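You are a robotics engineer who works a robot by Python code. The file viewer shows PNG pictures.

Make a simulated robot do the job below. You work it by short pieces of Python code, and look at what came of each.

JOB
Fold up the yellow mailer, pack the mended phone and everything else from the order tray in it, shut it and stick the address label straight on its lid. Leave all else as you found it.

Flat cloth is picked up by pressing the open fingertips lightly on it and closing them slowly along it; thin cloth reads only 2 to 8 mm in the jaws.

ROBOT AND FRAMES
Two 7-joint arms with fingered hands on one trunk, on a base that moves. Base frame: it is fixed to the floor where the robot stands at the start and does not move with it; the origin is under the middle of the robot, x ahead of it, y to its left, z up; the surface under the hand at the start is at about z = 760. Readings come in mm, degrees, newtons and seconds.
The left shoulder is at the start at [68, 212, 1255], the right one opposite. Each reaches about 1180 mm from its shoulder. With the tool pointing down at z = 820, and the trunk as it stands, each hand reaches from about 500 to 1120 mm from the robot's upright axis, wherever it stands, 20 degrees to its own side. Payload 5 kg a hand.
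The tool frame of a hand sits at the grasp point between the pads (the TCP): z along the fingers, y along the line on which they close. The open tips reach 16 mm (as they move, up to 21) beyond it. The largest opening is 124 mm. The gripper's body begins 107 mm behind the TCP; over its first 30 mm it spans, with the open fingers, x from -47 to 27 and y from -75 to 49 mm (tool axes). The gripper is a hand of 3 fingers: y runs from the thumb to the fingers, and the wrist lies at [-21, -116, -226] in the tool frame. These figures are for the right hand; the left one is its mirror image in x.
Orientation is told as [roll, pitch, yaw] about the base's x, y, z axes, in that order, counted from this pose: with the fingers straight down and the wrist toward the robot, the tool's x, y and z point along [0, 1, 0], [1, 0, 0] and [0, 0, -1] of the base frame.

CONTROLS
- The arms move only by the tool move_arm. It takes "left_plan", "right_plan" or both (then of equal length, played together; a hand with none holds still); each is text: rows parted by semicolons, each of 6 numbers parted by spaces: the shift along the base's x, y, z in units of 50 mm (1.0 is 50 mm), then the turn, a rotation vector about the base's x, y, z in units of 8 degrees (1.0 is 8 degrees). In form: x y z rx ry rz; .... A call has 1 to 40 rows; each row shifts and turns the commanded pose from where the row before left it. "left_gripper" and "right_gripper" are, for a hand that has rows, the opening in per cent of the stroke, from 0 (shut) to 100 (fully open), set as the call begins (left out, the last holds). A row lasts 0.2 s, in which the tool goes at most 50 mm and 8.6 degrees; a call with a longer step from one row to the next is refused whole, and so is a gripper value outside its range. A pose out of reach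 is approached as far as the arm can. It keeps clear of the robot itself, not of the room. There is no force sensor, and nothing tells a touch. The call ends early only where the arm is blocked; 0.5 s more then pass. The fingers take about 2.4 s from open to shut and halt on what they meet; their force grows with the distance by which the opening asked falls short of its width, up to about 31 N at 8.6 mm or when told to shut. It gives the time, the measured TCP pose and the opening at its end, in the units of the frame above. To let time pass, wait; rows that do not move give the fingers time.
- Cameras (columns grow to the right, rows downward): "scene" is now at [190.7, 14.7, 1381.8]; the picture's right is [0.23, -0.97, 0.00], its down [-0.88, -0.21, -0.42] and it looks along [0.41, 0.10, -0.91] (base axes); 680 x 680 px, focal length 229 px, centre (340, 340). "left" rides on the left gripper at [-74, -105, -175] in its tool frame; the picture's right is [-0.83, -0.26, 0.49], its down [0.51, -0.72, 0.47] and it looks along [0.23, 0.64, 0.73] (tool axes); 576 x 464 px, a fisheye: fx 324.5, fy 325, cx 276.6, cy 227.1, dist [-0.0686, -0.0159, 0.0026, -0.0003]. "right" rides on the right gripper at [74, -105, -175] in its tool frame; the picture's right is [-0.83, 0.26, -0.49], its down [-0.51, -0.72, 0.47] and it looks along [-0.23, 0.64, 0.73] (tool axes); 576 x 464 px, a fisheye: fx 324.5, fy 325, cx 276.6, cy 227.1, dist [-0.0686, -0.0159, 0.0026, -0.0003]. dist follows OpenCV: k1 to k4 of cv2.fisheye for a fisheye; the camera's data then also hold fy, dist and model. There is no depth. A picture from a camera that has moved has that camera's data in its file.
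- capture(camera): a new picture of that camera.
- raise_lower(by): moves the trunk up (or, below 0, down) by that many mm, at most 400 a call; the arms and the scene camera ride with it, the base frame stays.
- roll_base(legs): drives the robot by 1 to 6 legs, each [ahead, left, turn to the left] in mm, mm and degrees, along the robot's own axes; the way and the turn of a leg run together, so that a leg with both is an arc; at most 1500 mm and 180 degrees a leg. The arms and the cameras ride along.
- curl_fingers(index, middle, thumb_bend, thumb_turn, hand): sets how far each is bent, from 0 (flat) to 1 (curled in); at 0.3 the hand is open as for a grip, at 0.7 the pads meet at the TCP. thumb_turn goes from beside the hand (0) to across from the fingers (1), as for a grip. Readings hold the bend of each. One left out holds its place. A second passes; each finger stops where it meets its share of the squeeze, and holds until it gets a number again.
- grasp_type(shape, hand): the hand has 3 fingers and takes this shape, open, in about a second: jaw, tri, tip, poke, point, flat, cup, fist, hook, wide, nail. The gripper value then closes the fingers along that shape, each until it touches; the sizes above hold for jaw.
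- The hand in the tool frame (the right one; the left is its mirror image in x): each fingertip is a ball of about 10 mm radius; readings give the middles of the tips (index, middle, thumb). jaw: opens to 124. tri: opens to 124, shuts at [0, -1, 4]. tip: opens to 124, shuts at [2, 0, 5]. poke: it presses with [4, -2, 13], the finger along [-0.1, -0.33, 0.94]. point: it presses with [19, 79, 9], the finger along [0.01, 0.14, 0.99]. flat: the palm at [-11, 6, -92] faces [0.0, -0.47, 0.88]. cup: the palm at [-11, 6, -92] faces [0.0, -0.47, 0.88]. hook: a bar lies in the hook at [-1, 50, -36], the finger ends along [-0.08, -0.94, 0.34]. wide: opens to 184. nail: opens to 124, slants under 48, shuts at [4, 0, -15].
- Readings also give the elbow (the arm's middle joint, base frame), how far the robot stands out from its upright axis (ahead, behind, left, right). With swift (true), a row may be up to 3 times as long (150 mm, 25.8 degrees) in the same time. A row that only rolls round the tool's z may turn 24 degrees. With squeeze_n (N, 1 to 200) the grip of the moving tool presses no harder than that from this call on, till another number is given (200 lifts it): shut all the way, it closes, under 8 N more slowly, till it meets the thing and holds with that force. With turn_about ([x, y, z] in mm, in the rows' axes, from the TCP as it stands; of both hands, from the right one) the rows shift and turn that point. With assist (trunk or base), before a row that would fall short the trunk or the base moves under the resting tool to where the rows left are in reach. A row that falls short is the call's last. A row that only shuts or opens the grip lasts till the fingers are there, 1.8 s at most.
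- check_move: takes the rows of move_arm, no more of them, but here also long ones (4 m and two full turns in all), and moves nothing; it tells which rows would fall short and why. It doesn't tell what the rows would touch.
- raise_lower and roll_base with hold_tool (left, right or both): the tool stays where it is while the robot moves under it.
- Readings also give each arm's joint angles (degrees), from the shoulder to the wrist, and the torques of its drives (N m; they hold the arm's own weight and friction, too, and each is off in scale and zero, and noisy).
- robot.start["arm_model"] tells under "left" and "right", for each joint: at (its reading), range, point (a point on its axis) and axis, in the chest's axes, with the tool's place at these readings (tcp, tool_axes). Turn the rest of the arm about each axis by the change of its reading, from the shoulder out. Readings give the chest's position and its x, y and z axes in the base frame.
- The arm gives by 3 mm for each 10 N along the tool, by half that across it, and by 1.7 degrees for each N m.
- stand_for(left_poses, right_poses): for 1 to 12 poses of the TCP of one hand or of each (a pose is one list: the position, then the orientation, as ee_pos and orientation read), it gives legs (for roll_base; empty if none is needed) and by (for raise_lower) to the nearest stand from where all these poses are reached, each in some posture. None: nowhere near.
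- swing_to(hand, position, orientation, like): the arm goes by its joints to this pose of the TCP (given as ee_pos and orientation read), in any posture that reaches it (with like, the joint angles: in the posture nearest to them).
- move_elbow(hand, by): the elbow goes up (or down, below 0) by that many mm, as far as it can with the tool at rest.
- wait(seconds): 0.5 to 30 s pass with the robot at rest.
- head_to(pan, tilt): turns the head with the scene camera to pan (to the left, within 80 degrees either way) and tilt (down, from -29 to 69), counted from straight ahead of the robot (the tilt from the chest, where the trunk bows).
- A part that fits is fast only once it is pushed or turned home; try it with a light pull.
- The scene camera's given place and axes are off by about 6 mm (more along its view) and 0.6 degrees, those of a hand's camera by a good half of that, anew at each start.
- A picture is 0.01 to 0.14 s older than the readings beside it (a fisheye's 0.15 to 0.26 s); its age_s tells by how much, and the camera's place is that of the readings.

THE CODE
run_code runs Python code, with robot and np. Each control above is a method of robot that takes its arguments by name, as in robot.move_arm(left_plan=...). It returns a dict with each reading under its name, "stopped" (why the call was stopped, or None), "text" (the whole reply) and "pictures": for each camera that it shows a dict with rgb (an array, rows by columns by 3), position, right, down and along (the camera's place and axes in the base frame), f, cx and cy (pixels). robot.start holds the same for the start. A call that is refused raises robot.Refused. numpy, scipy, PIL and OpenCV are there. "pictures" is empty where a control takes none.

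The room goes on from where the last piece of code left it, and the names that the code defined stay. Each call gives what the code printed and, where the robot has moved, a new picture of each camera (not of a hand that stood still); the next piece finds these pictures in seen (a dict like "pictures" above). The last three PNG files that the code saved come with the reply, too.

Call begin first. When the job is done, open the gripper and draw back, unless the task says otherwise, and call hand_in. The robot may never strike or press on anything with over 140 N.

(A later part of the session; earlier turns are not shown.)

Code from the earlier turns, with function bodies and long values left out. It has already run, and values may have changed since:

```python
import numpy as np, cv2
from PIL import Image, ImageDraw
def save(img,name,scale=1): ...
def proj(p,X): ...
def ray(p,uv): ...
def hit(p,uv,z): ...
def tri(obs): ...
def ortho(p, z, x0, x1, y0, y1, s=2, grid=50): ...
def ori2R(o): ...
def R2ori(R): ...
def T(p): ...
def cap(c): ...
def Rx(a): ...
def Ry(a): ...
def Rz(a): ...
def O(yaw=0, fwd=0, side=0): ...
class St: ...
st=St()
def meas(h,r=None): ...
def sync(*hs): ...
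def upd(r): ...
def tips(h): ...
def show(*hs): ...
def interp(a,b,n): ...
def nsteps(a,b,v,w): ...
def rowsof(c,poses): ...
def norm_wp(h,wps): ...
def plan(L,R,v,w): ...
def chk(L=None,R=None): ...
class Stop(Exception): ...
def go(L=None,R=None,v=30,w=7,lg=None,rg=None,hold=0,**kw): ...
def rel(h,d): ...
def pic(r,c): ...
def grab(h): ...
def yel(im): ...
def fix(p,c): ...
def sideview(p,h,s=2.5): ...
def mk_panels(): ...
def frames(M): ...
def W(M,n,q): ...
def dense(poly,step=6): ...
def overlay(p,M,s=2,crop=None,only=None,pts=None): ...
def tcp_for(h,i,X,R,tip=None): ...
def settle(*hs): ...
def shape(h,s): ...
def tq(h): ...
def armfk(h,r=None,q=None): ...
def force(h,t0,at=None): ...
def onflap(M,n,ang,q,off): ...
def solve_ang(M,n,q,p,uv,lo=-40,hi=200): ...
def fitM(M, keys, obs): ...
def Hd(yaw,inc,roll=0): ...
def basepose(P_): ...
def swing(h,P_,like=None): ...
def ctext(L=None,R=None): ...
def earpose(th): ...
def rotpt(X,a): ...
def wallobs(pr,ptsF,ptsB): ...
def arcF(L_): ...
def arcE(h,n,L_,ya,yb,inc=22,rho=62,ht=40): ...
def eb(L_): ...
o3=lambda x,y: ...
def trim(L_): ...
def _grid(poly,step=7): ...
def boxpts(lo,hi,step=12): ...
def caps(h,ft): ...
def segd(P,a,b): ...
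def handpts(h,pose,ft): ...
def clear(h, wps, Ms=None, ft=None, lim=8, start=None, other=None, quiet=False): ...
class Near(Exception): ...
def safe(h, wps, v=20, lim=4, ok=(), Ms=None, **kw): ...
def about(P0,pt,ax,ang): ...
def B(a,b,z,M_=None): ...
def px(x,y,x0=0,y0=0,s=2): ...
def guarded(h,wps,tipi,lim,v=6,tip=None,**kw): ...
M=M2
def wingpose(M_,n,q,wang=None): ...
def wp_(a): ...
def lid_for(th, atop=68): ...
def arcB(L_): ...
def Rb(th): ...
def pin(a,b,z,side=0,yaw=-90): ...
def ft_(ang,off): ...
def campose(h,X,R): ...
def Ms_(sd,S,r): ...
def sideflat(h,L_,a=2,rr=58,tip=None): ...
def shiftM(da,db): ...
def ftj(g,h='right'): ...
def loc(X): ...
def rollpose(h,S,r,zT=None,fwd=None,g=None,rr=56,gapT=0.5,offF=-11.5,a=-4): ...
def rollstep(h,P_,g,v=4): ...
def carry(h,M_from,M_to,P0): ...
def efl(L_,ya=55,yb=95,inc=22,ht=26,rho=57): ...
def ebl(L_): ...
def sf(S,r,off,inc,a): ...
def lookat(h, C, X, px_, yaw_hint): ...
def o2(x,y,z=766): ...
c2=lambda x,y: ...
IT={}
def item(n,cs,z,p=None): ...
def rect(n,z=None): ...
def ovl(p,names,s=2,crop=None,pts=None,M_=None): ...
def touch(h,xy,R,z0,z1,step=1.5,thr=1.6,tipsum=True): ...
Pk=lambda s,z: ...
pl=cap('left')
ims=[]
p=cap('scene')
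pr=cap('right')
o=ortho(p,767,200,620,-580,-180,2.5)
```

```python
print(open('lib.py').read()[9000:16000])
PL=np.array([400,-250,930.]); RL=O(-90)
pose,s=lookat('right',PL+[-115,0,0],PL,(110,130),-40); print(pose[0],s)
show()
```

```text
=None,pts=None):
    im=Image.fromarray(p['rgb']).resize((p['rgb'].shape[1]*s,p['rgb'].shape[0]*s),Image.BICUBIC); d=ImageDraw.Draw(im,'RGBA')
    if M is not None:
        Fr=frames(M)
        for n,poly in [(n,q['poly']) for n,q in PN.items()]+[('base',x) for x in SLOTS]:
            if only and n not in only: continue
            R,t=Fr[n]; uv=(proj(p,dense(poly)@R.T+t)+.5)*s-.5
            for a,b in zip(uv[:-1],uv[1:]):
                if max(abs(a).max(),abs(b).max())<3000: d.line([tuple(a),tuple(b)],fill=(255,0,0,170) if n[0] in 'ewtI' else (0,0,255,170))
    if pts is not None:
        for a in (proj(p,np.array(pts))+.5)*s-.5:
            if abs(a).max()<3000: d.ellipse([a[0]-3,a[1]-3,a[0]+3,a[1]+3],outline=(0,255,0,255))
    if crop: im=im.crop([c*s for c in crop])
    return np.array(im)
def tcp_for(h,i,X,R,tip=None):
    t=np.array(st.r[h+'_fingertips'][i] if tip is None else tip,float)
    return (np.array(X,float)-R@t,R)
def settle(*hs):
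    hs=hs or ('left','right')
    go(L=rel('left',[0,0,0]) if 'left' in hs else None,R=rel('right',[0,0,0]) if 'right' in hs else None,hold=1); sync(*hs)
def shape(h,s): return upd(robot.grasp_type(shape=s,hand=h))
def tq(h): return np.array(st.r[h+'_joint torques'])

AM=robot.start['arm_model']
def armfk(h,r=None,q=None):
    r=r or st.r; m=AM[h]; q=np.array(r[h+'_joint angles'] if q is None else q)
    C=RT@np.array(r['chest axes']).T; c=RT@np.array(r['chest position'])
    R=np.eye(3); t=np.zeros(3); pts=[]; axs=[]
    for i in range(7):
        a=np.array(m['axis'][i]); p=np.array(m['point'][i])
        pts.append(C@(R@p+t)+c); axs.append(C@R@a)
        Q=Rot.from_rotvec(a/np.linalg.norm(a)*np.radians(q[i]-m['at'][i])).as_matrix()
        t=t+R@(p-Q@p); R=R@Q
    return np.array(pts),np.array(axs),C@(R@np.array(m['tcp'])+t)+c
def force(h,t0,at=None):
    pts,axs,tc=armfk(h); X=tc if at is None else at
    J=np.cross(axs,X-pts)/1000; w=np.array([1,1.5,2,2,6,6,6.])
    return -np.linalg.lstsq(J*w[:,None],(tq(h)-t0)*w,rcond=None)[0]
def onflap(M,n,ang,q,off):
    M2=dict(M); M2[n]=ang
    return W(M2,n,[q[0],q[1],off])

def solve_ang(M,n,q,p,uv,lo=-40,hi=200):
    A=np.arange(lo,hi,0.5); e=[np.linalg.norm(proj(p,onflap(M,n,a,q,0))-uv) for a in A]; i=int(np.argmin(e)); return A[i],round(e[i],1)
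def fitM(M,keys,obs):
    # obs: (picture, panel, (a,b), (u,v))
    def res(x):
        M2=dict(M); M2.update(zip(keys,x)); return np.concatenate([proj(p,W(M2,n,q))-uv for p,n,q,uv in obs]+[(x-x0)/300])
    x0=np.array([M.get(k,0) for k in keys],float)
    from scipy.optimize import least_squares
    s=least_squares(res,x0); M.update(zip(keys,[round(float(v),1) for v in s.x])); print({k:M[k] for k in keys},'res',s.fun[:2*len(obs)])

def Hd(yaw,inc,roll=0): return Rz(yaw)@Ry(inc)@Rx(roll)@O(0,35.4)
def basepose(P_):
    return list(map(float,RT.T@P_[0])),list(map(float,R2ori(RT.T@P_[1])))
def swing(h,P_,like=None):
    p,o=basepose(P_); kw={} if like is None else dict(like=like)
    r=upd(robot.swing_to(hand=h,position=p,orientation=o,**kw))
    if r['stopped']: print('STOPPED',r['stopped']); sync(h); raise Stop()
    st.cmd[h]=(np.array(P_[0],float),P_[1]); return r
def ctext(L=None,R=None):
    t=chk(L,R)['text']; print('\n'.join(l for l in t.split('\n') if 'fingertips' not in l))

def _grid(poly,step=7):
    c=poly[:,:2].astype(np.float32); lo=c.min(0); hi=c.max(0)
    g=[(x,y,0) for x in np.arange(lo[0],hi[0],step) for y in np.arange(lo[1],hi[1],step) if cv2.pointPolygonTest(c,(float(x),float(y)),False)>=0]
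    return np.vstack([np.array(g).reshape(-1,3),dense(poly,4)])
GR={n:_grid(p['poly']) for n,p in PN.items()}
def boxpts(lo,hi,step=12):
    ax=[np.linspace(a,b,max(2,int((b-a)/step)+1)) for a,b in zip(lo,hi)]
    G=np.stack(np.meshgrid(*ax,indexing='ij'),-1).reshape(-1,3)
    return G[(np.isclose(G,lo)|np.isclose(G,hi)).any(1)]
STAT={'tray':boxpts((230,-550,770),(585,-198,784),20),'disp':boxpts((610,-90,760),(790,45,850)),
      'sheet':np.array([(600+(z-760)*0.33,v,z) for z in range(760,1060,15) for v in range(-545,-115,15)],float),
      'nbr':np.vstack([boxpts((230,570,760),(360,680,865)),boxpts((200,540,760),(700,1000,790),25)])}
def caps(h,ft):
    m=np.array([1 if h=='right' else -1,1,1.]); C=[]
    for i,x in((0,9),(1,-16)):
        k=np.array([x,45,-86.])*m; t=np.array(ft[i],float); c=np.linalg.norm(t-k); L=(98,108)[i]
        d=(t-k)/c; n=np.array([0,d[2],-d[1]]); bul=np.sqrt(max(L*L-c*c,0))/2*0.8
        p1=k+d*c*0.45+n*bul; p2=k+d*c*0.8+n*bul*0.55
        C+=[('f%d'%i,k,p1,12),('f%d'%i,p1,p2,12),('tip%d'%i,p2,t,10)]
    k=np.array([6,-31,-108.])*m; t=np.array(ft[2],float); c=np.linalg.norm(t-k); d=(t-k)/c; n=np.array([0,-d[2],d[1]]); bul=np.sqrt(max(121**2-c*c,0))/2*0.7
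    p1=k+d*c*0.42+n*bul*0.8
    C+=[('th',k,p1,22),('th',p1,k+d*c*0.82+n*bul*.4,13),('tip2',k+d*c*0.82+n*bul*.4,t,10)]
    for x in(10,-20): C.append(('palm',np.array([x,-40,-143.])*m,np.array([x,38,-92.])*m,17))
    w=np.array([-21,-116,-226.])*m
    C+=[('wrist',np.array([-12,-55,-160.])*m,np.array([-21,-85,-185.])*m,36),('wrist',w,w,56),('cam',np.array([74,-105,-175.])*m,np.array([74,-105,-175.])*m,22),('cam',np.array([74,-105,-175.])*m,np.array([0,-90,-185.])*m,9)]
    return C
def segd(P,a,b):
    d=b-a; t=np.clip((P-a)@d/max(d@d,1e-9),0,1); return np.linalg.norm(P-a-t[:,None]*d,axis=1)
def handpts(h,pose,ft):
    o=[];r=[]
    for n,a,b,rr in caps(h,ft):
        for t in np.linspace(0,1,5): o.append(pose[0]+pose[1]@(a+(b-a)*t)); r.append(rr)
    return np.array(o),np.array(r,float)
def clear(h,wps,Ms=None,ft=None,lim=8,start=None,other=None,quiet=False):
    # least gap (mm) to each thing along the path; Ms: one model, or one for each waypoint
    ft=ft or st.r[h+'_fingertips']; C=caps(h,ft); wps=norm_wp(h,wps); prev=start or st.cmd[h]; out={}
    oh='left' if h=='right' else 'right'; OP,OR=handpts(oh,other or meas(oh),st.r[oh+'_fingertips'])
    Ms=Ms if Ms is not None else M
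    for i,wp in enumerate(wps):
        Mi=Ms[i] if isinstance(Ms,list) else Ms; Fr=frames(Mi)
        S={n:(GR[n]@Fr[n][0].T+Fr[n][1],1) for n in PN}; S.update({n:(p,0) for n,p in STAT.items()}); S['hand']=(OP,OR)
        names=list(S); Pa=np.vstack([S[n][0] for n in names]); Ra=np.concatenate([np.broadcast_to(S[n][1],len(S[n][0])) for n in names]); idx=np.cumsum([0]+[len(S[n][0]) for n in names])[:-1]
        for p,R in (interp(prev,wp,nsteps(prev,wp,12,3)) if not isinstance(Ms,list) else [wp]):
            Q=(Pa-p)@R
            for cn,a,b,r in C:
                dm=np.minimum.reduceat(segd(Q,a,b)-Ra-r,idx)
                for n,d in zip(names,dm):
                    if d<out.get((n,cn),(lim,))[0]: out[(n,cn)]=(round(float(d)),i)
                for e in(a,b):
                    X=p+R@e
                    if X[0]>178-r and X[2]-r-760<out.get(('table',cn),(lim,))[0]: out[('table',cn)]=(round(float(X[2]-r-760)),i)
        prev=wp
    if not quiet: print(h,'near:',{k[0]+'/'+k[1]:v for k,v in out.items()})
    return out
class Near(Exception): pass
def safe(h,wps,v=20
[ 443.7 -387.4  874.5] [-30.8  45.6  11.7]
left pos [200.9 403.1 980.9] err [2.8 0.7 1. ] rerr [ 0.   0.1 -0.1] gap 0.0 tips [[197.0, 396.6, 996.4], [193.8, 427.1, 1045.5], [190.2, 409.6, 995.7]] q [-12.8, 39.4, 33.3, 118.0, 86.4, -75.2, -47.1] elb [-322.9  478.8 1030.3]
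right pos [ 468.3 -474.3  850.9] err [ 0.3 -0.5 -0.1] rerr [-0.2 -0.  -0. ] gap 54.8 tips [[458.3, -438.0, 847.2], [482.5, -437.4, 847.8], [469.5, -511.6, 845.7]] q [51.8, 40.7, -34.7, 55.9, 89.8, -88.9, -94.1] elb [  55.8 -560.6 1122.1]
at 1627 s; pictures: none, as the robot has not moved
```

```python
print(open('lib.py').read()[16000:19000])
wR_=[((450,-450,890),O(60,5)),((445,-420,890),O(10,25)),pose]
clear('right',wR_,lim=20); ctext(R=wR_)
wL_=[((240,150,990),O(-60,10)),((320,-150,980),O(-80,0)),(PL,RL)]
clear('left',wL_,lim=25,other=pose); ctext(L=wL_)
```

```text
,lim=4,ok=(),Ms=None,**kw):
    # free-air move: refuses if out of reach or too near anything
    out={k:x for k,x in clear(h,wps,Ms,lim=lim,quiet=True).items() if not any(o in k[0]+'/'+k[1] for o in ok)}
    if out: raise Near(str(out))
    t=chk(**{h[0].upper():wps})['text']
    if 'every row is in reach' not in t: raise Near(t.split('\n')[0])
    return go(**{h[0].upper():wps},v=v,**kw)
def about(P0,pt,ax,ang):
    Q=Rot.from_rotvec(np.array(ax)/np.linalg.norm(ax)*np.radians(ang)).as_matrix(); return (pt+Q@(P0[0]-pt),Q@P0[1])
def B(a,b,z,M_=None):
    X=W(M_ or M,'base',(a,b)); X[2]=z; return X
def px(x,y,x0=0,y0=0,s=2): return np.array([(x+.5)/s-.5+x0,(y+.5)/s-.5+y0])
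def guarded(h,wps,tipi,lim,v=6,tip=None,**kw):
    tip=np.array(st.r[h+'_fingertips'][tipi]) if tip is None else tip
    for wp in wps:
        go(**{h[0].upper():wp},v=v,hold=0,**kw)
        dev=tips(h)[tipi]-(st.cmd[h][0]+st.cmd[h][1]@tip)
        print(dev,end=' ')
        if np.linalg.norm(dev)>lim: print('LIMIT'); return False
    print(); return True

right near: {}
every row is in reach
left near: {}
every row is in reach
at 1630 s; pictures: scene
```

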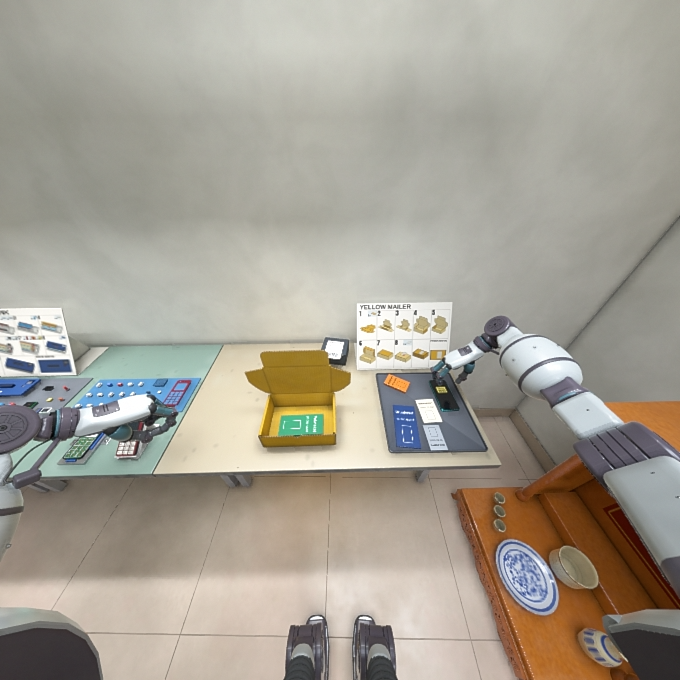

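```python
safe('left',wL_,v=30,lim=15,lg=38)
safe('right',wR_,v=25,lim=15)
show()
def sideview(h,cam,name=None,s=4):
    p=cap(cam); P,R=meas(h); m=1 if h=='right' else -1
    ys=np.arange(-100,100,1/s); zs=np.arange(-70,30,1/s)
    X=P+np.stack(np.broadcast_arrays(6.*m,ys[None,:],zs[:,None]),-1)@R.T
    uv=proj(p,X).astype(np.float32)
    rgb=(255*(p['rgb']/255.)**0.6).astype(np.uint8)
    im=Image.fromarray(cv2.remap(rgb,uv[...,0],uv[...,1],cv2.INTER_CUBIC)); d=ImageDraw.Draw(im,'RGBA')
    for t in st.r[h+'_fingertips']:
        x=(t[1]+100)*s; y=(t[2]+70)*s; d.ellipse([x-10*s,y-10*s,x+10*s,y+10*s],outline=(255,0,0,160))
    for y in range(-100,101,20): d.text(((y+100)*s,2),str(y),fill=(0,0,255,255))
    for z in range(-60,30,20): d.text((2,(z+70)*s),str(z),fill=(0,0,255,255))
    return np.array(im)
save(sideview('left','right',s=6),'a.png',1)
```

```text
left pos [ 400.8 -249.1  927.6] err [ 0.8  0.9 -2.4] rerr [ 0.   0.2 -0.1] gap 47.6 tips [[397.9, -282.9, 942.1], [414.5, -245.4, 984.3], [398.1, -213.9, 943.5]] q [52.4, 5.6, -48.3, 81.7, 60.3, -79.2, -39.2] elb [ 125.8  177.7 1048.4]
right pos [ 443.4 -385.8  876.5] err [-0.3  1.6  2. ] rerr [0.1 0.2 0.1] gap 54.9 tips [[471.9, -391.7, 900.6], [462.3, -413.7, 897.4], [423.9, -373.0, 846.9]] q [2.8, 11.3, -2.2, 106.2, -47.2, -31.5, 65.8] elb [-232.3 -356.8  900.4]
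at 1642 s; pictures: scene, right, left, a.png
```

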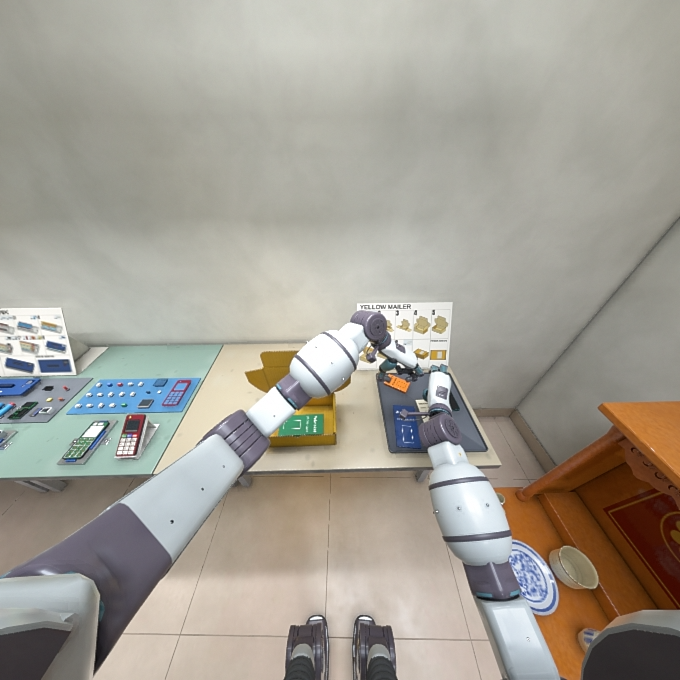

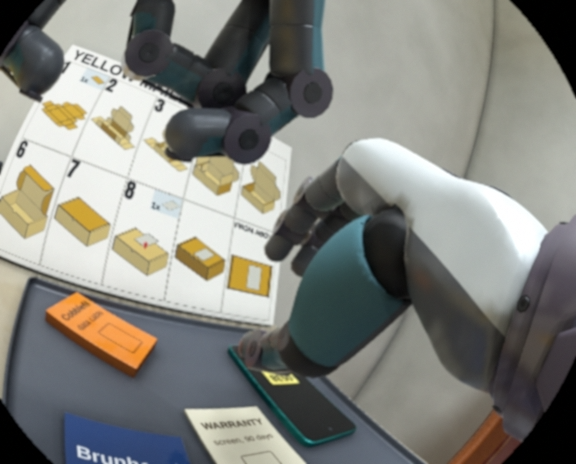

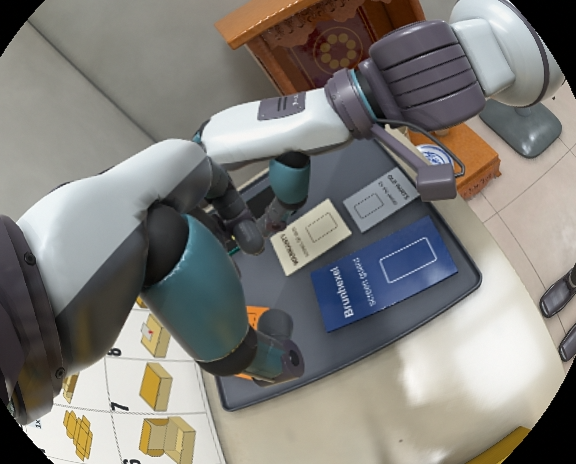

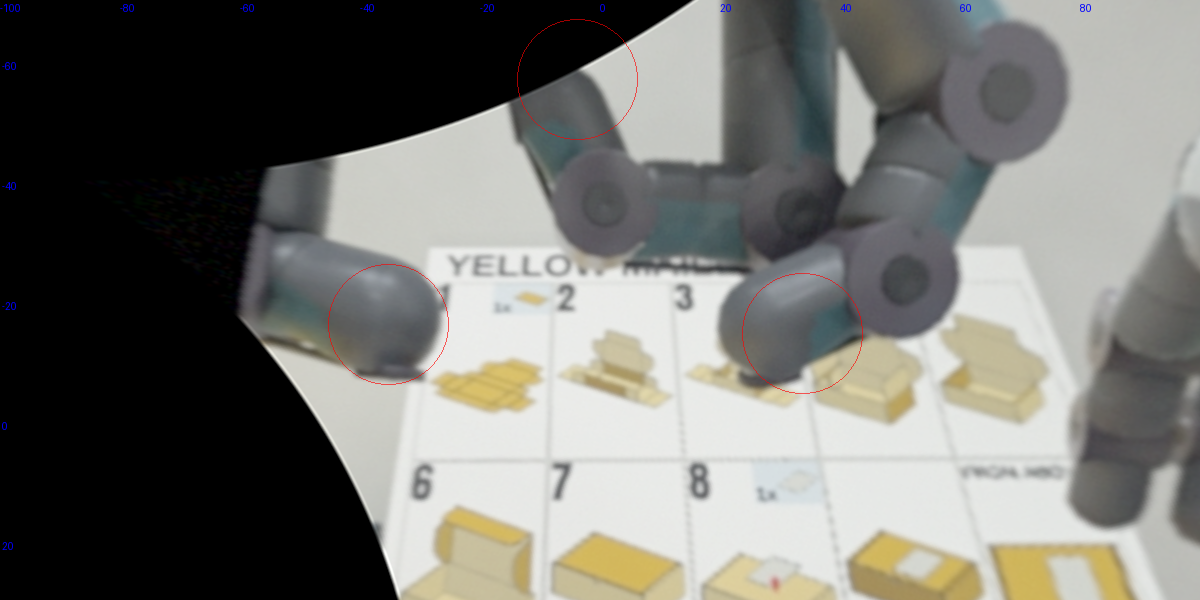

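```python
safe('left',[(PL+[-10,-5,-30],RL)],v=15,lim=10)
ims=[]
for g in (38,44,50,58):
    go(L=rel('left',[0,0,0]),lg=g,hold=5); print(g,st.r['left_fingertips'],st.r['left_finger_gap']); ims.append(sideview('left','right',s=7)[210:630,200:1200])
save(np.vstack(ims),'a.png',1)
```

```text
38 [[-2.9, 33.8, -14.5], [13.4, -3.7, -56.7], [-2.9, -35.2, -15.9]] 47.6
44 [[-1.9, 37.1, -10.1], [13.4, -3.7, -56.7], [-2.4, -38.1, -11.5]] 54.2
50 [[-1.3, 40.7, -3.6], [13.4, -3.7, -56.7], [-1.2, -40.5, -5.7]] 61.7
58 [[0.1, 46.4, 4.5], [13.4, -3.7, -56.7], [0.1, -46.4, 2.3]] 71.7
at 1650 s; pictures: scene, left, a.png
```

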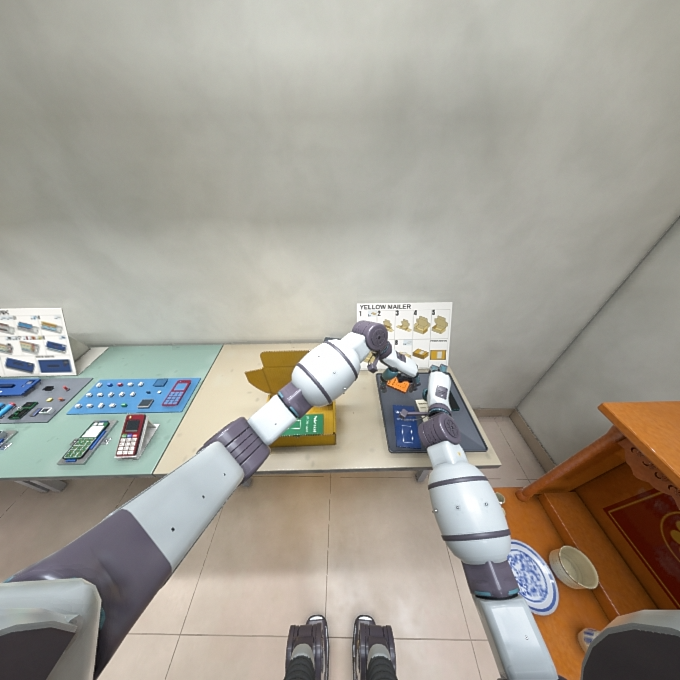

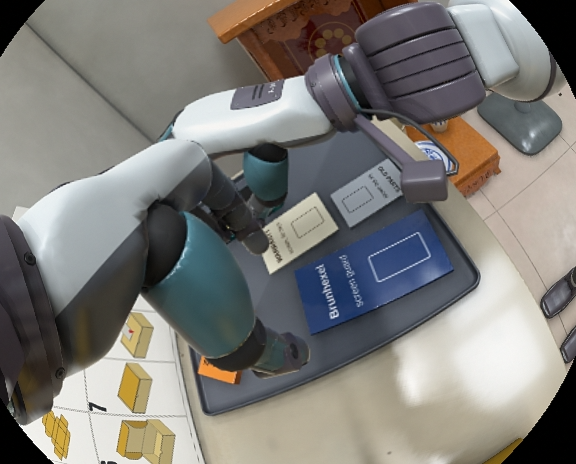

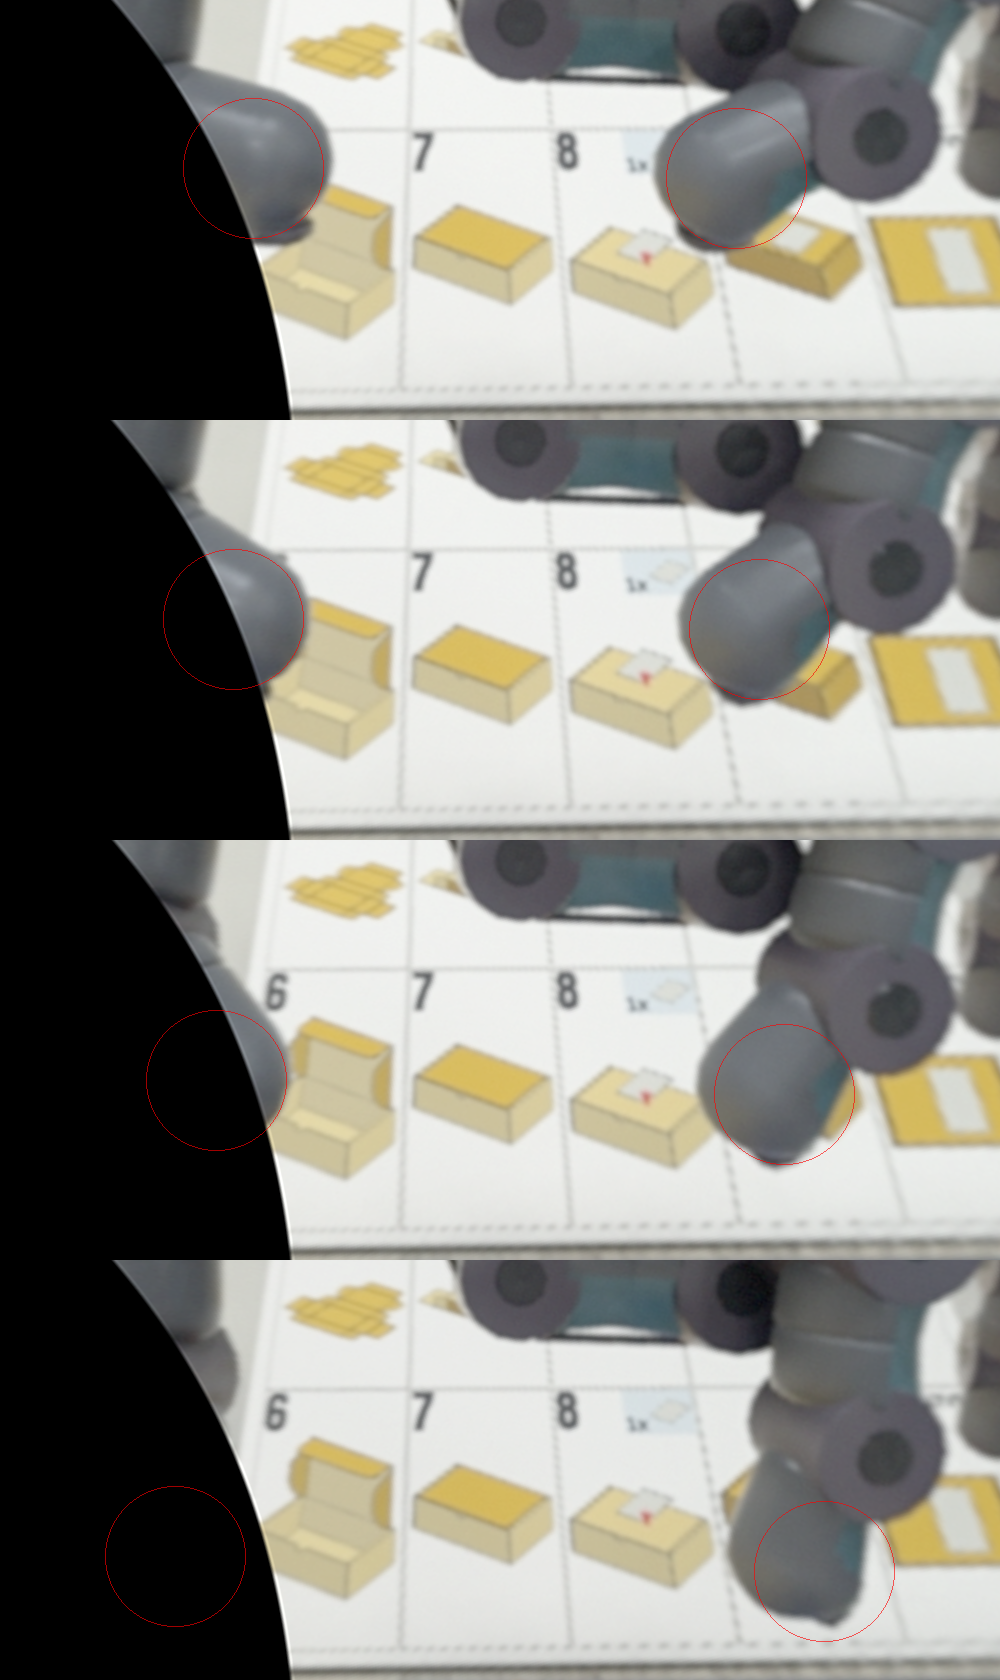

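```python
safe('left',[((380,-200,960),RL),((290,-80,990),O(-70,5)),((230,150,1000),O(-50,15))],v=30,lim=10,lg=38)
safe('right',[((430,-430,890),O(10,25)),((380,-450,880),O(60,5)),((340,-480,850),O(90,0))],v=25,lim=15)
shape('right','tip'); go(R=rel('right',[0,0,0]),rg=30,hold=8); print(st.r['right_fingertips'],st.r['right_finger_gap']); show('right')
for sd in (-30,-50,30): ctext(R=[((340,-480,800),O(90,0,sd))])
```

```text
[[1.2, 28.1, 5.9], [-13.1, -4.2, -56.8], [-0.3, -29.6, 4.0]] 36.8
right pos [ 340.  -479.8  852.4] err [0.  0.2 2.4] rerr [ 0.2 -0.1 -0.2] gap 36.8 tips [[338.9, -451.7, 846.6], [353.0, -484.3, 909.2], [340.2, -509.4, 848.3]] q [50.4, 63.9, -60.1, 83.0, 111.1, -67.3, -87.0] elb [ -53.1 -680.9 1212.3]
every row is in reach
every row is in reach
every row is in reach
at 1662 s; pictures: scene, right, left
```

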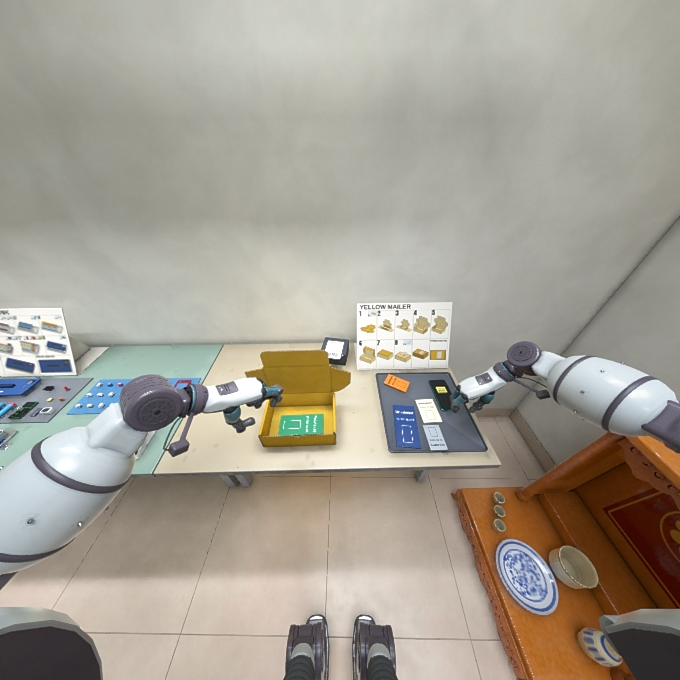

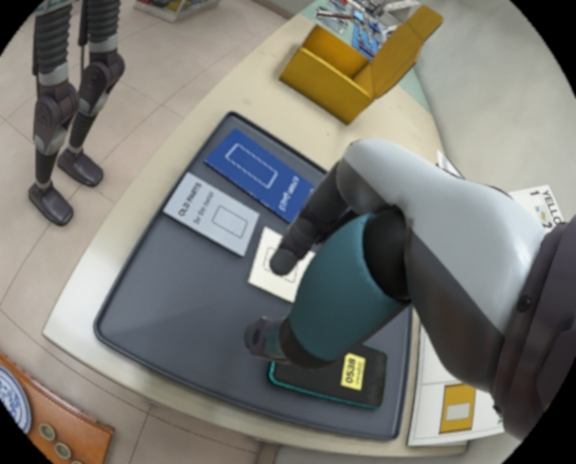

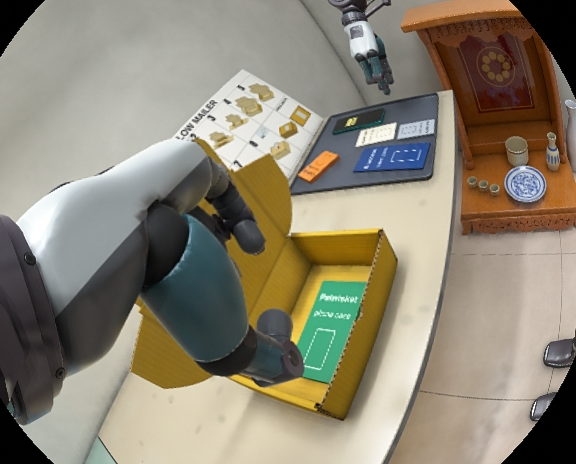

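```python
def floor_test(h,xy,R,z0=781,z1=768,step=1.0,idx=(0,2),n=4):
    k=h[0].upper(); ft=np.array(st.r[h+'_fingertips'])[list(idx)]; mid=ft.mean(0)
    P=lambda z:(np.r_[xy,z]-R@mid,R)
    go(**{k:P(z0+12)},v=12); go(**{k:P(z0)},v=4,hold=1); b=(tips(h)[list(idx),2]-z0).mean(); z=z0; log=[]; c=0
    while z>z1 and c<n:
        z-=step; go(**{k:P(z)},v=3); t=tips(h)[list(idx),2]; log.append((z,*t.round(1).tolist()))
        if t.mean()-z-b>1.0: c+=1
    go(**{k:P(z0+15)},v=5); print('base',round(b,1),log[-7:]); return log
go(R=rel('right',[0,0,0]),rg=40,hold=4); print(st.r['right_fingertips'])
for sd in (0,-25,-45):
    R=O(90,1.6,sd)
    safe('right',[((345,-483,810),R)],v=15,lim=6,ok=('tray',))
    floor_test('right',(340,-483),R,z0=777,z1=762); show('right')
```

```text
[[1.9, 34.5, 5.0], [-13.1, -4.2, -56.8], [0.3, -35.8, 3.9]]
base 2.4 [(776.0, 777.8, 777.3), (775.0, 777.2, 776.7), (774.0, 777.1, 776.6), (773.0, 776.8, 776.5), (772.0, 776.5, 776.5), (771.0, 775.0, 776.5), (770.0, 775.4, 776.8)]
right pos [ 340.6 -483.3  798.4] err [-0.5 -0.8  1.9] rerr [-0.3  0.  -0.2] gap 49.0 tips [[338.8, -448.7, 794.2], [353.7, -488.9, 855.1], [340.5, -519.3, 793.4]] q [47.7, 60.6, -60.3, 77.1, 112.0, -65.9, -92.5] elb [ -45.8 -665.6 1184.3]
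base 0.8 [(776.0, 777.8, 777.7), (775.0, 776.9, 776.9), (774.0, 776.5, 776.5), (773.0, 776.3, 778.1), (772.0, 777.0, 777.8)]
right pos [ 339.4 -482.6  799.2] err [ 0.5 -0.3  2.6] rerr [-0.2 -0.2 -0.2] gap 49.6 tips [[339.9, -448.0, 794.7], [327.0, -488.1, 856.1], [341.0, -517.2, 795.5]] q [34.4, 69.2, -55.0, 90.7, 117.6, -38.9, -110.6] elb [-122.8 -699.4 1206.8]
base 3.2 [(774.0, 775.6, 777.3), (773.0, 775.8, 776.5), (772.0, 775.3, 776.6), (771.0, 775.5, 776.4), (770.0, 774.9, 775.7), (769.0, 774.5, 775.4), (768.0, 774.2, 776.8)]
right pos [ 337.6 -483.1  796.9] err [ 0.  -0.1  1.4] rerr [-0.  -0.2 -0.1] gap 50.6 tips [[339.9, -448.5, 793.0], [306.5, -488.7, 846.1], [339.2, -519.4, 793.2]] q [14.5, 69.5, -38.9, 95.3, 134.3, -24.0, -142.5] elb [-179.2 -707.1 1188.1]
at 1688 s; pictures: scene, right
```

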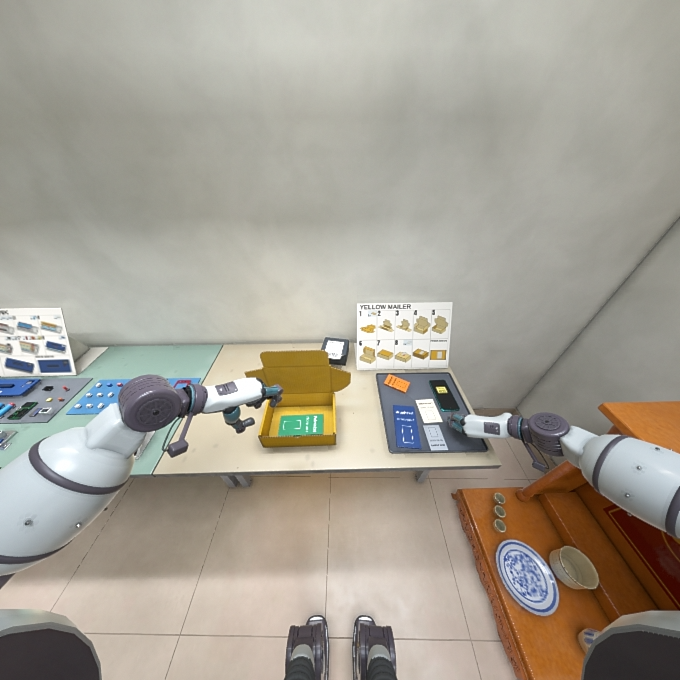

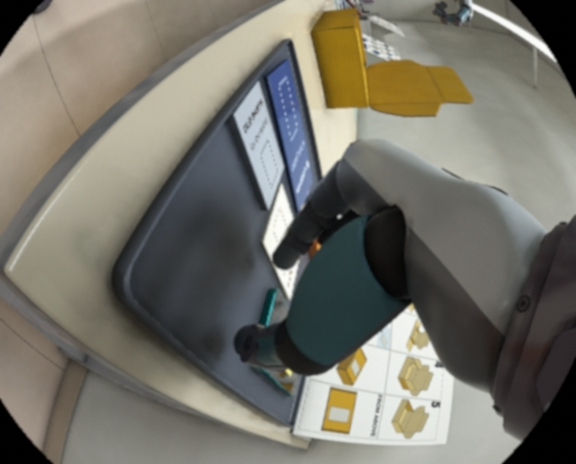

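```python
def ipt(n,l,w=0,z=None):
    it=IT[n]; a=np.radians(it['ang']); xy=it['c']+l*np.array([np.cos(a),np.sin(a)])+w*np.array([-np.sin(a),np.cos(a)])
    return xy if z is None else np.r_[xy,z]
IT['phone']['c']=np.array([464.5,-476.])
R=O(92,1.0,-45)
go(R=rel('right',[0,0,22]),v=10,rg=66,hold=5); ft=np.array(st.r['right_fingertips']); print(ft)
mid=ft[[0,2]].mean(0)
Pp=lambda l,z:(ipt('phone',l,0,z)-R@mid,R)
safe('right',[Pp(45,815)],v=15,lim=6,ok=('tray',)); go(R=Pp(45,792),v=6,hold=1); show('right')
p=cap('right'); save(ovl(p,IT,s=2,pts=list(tips('right'))),'a.png',1)
```

```text
[[  0.   50.    4.6]
 [-13.1  -4.2 -56.8]
 [ -0.3 -50.8   3.9]]
right pos [ 507.9 -475.1  795.2] err [ 1.5 -1.1  0.3] rerr [-0.1 -0.  -0.3] gap 78.7 tips [[509.6, -425.0, 792.7], [477.1, -481.0, 844.6], [512.4, -525.8, 791.9]] q [39.7, 53.4, -48.6, 70.7, 122.6, -38.2, -135.7] elb [ -46.9 -630.8 1126.4]
at 1694 s; pictures: scene, right, a.png
```

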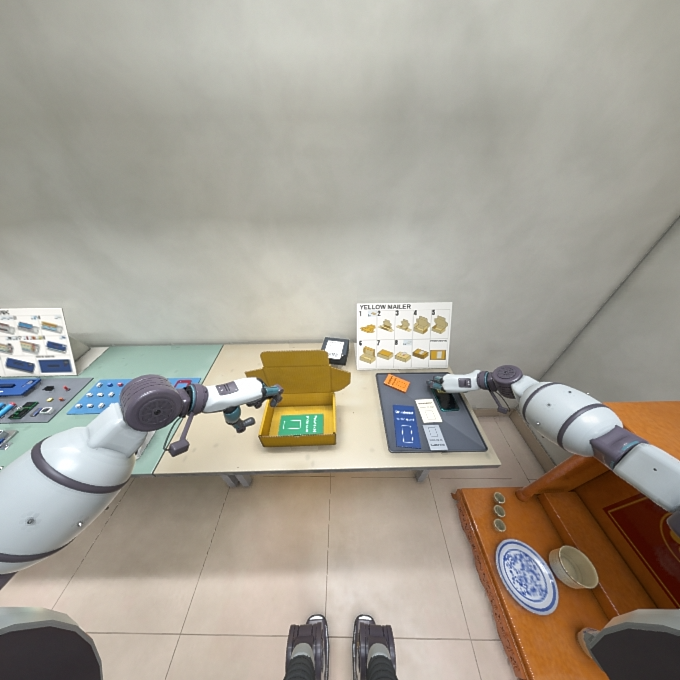

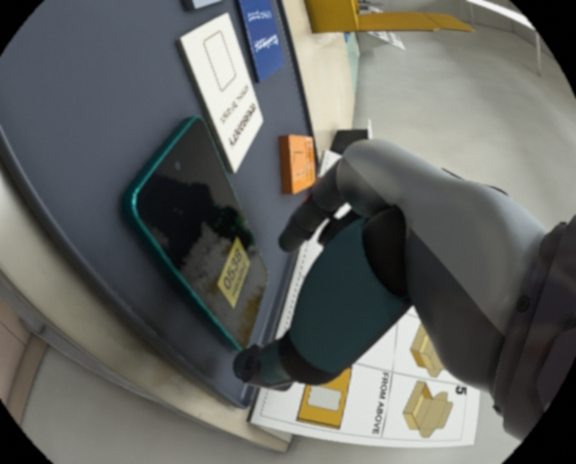

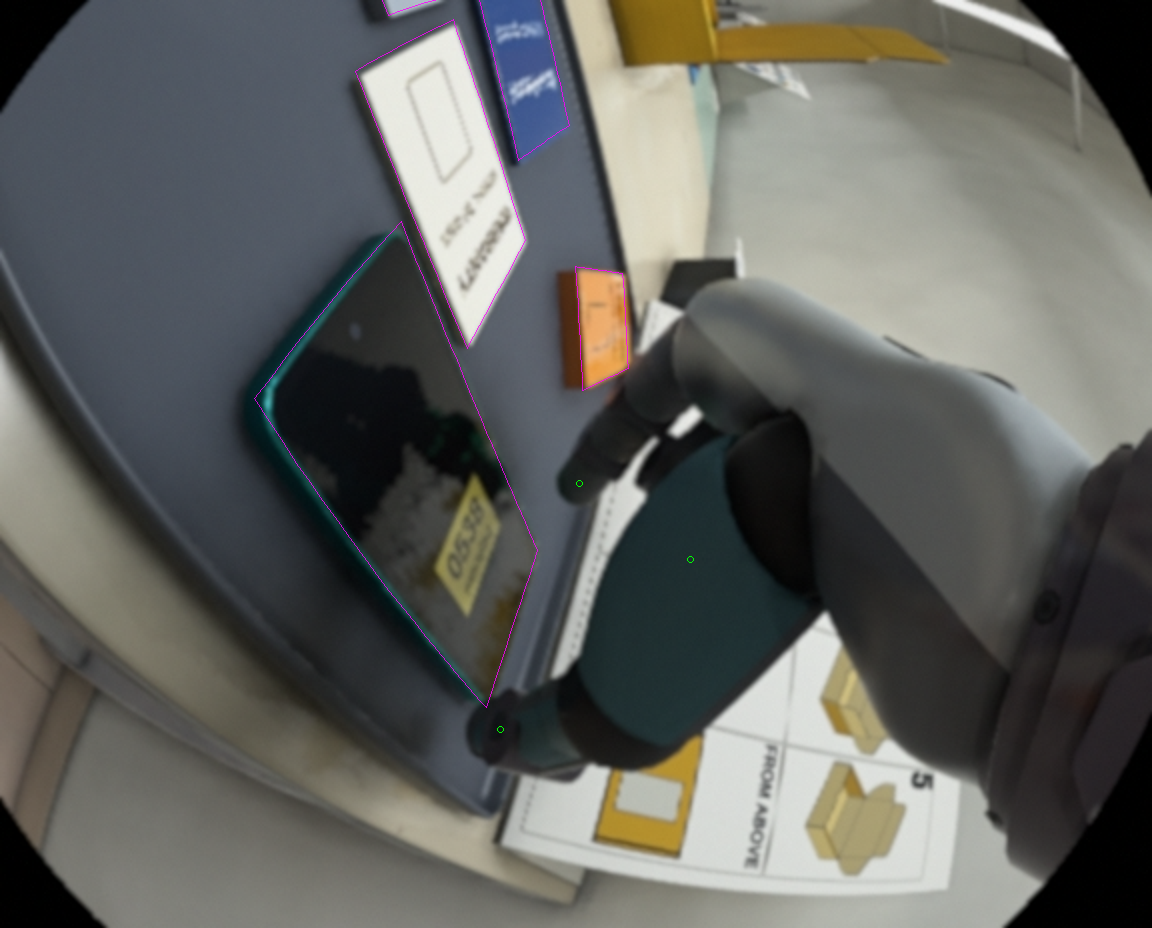

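```python
def tg(h='right'): print('  gap',st.r[h+'_finger_gap'],'tips',tips(h)[[0,2]].round(1).tolist(),'err',meas(h)[0]-st.cmd[h][0])
for z in (780,777,775,773,771.5,770):
    go(R=Pp(45,z),v=4); print(z,end=''); tg()
for g in (61,57,53,48):
    go(R=rel('right',[0,0,0]),rg=g,hold=3,squeeze_n=20); print('g',g,end=''); tg()
p=cap('right'); save(ovl(p,IT,s=2,pts=list(tips('right'))),'a.png',1)
```

```text
780  gap 78.7 tips [[508.4, -424.6, 781.1], [511.3, -525.4, 780.3]] err [ 0.4 -0.7  0.7]
777  gap 78.7 tips [[509.1, -424.4, 778.4], [512.0, -525.2, 777.6]] err [ 1.1 -0.5  1. ]
775  gap 78.7 tips [[509.1, -424.1, 776.8], [511.6, -524.8, 776.1]] err [ 0.9 -0.1  1.4]
773  gap 84.2 tips [[507.7, -423.4, 775.0], [511.2, -526.0, 775.3]] err [-0.5  0.6  1.7]
771.5  gap 82.3 tips [[509.7, -424.1, 773.5], [513.2, -526.7, 774.0]] err [ 1.4 -0.1  1.8]
770  gap 80.9 tips [[510.7, -424.1, 772.9], [512.4, -526.2, 774.3]] err [ 1.5 -0.3  3. ]
g 61  gap 69.3 tips [[509.3, -428.6, 774.4], [512.7, -518.7, 777.3]] err [0.7 0.3 4.6]
g 57  gap 70.3 tips [[510.0, -428.3, 772.4], [513.2, -519.9, 774.1]] err [ 0.9 -0.3  1.7]
g 53  gap 66.6 tips [[510.3, -429.7, 773.1], [513.5, -517.6, 774.5]] err [ 0.8 -0.3  2.1]
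g 48  gap 54.5 tips [[510.2, -433.3, 776.4], [514.3, -508.9, 782.4]] err [1.  1.7 6.8]
at 1703 s; pictures: scene, right, a.png
```

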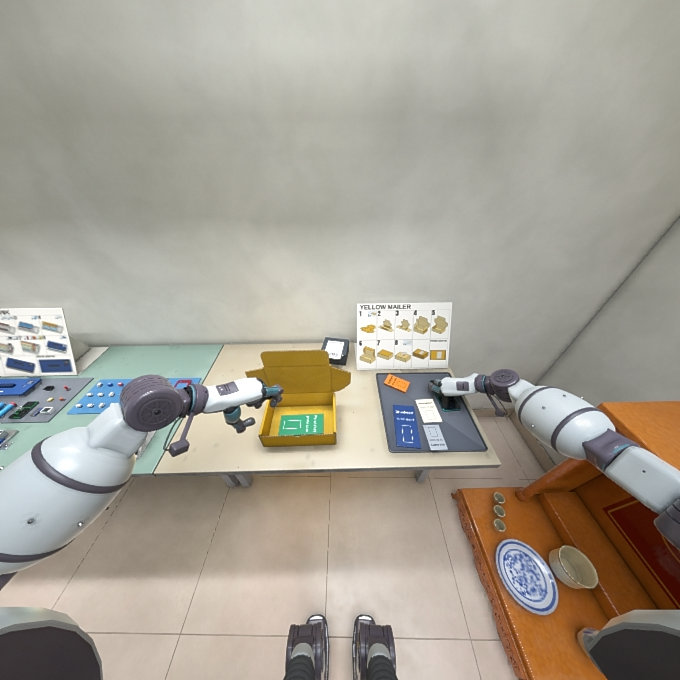

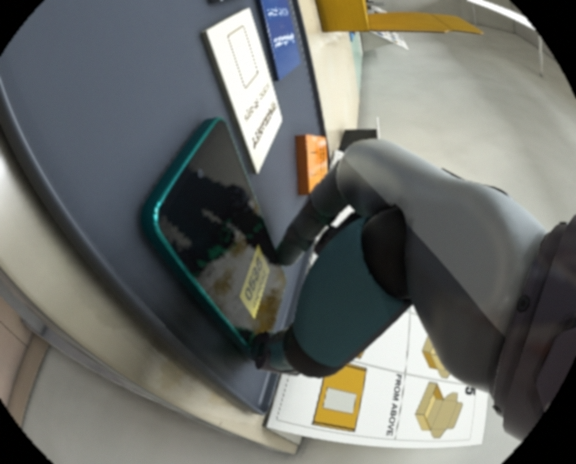

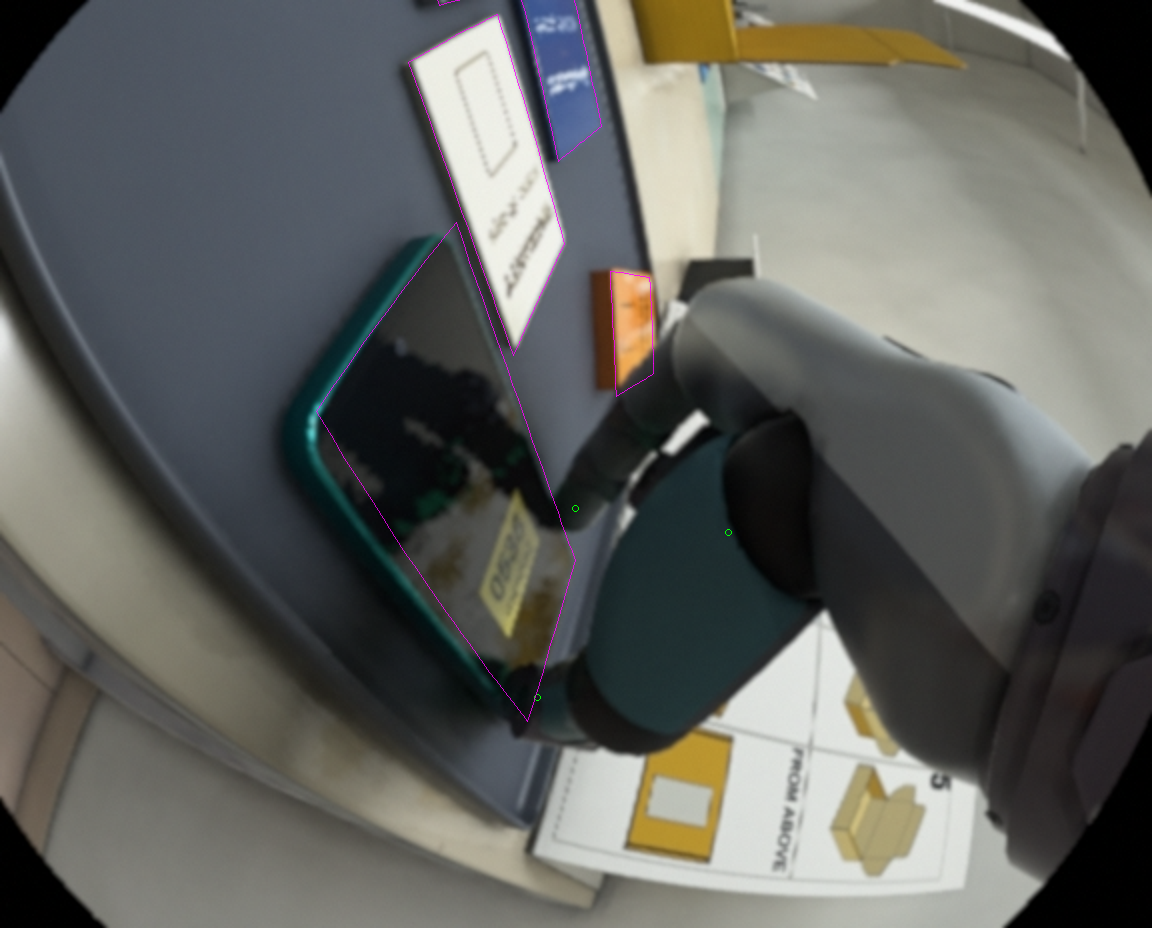

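```python
go(R=Pp(45,776),v=4,rg=66,hold=3); tg()
go(R=Pp(45,795),v=5); 
p=cap('right'); save(ovl(p,IT,s=3,crop=(60,0,400,420)),'a.png',1)
im=Image.fromarray((255*(p['rgb'][100:330,100:260]/255.)**0.55).astype(np.uint8)).resize((800,1150),Image.BICUBIC); im.save('b.png')
```

```text
gap 85.5 tips [[511.7, -422.9, 777.8], [513.2, -528.5, 775.2]] err [3.  0.4 1.3]
at 1706 s; pictures: scene, right, a.png, b.png
```

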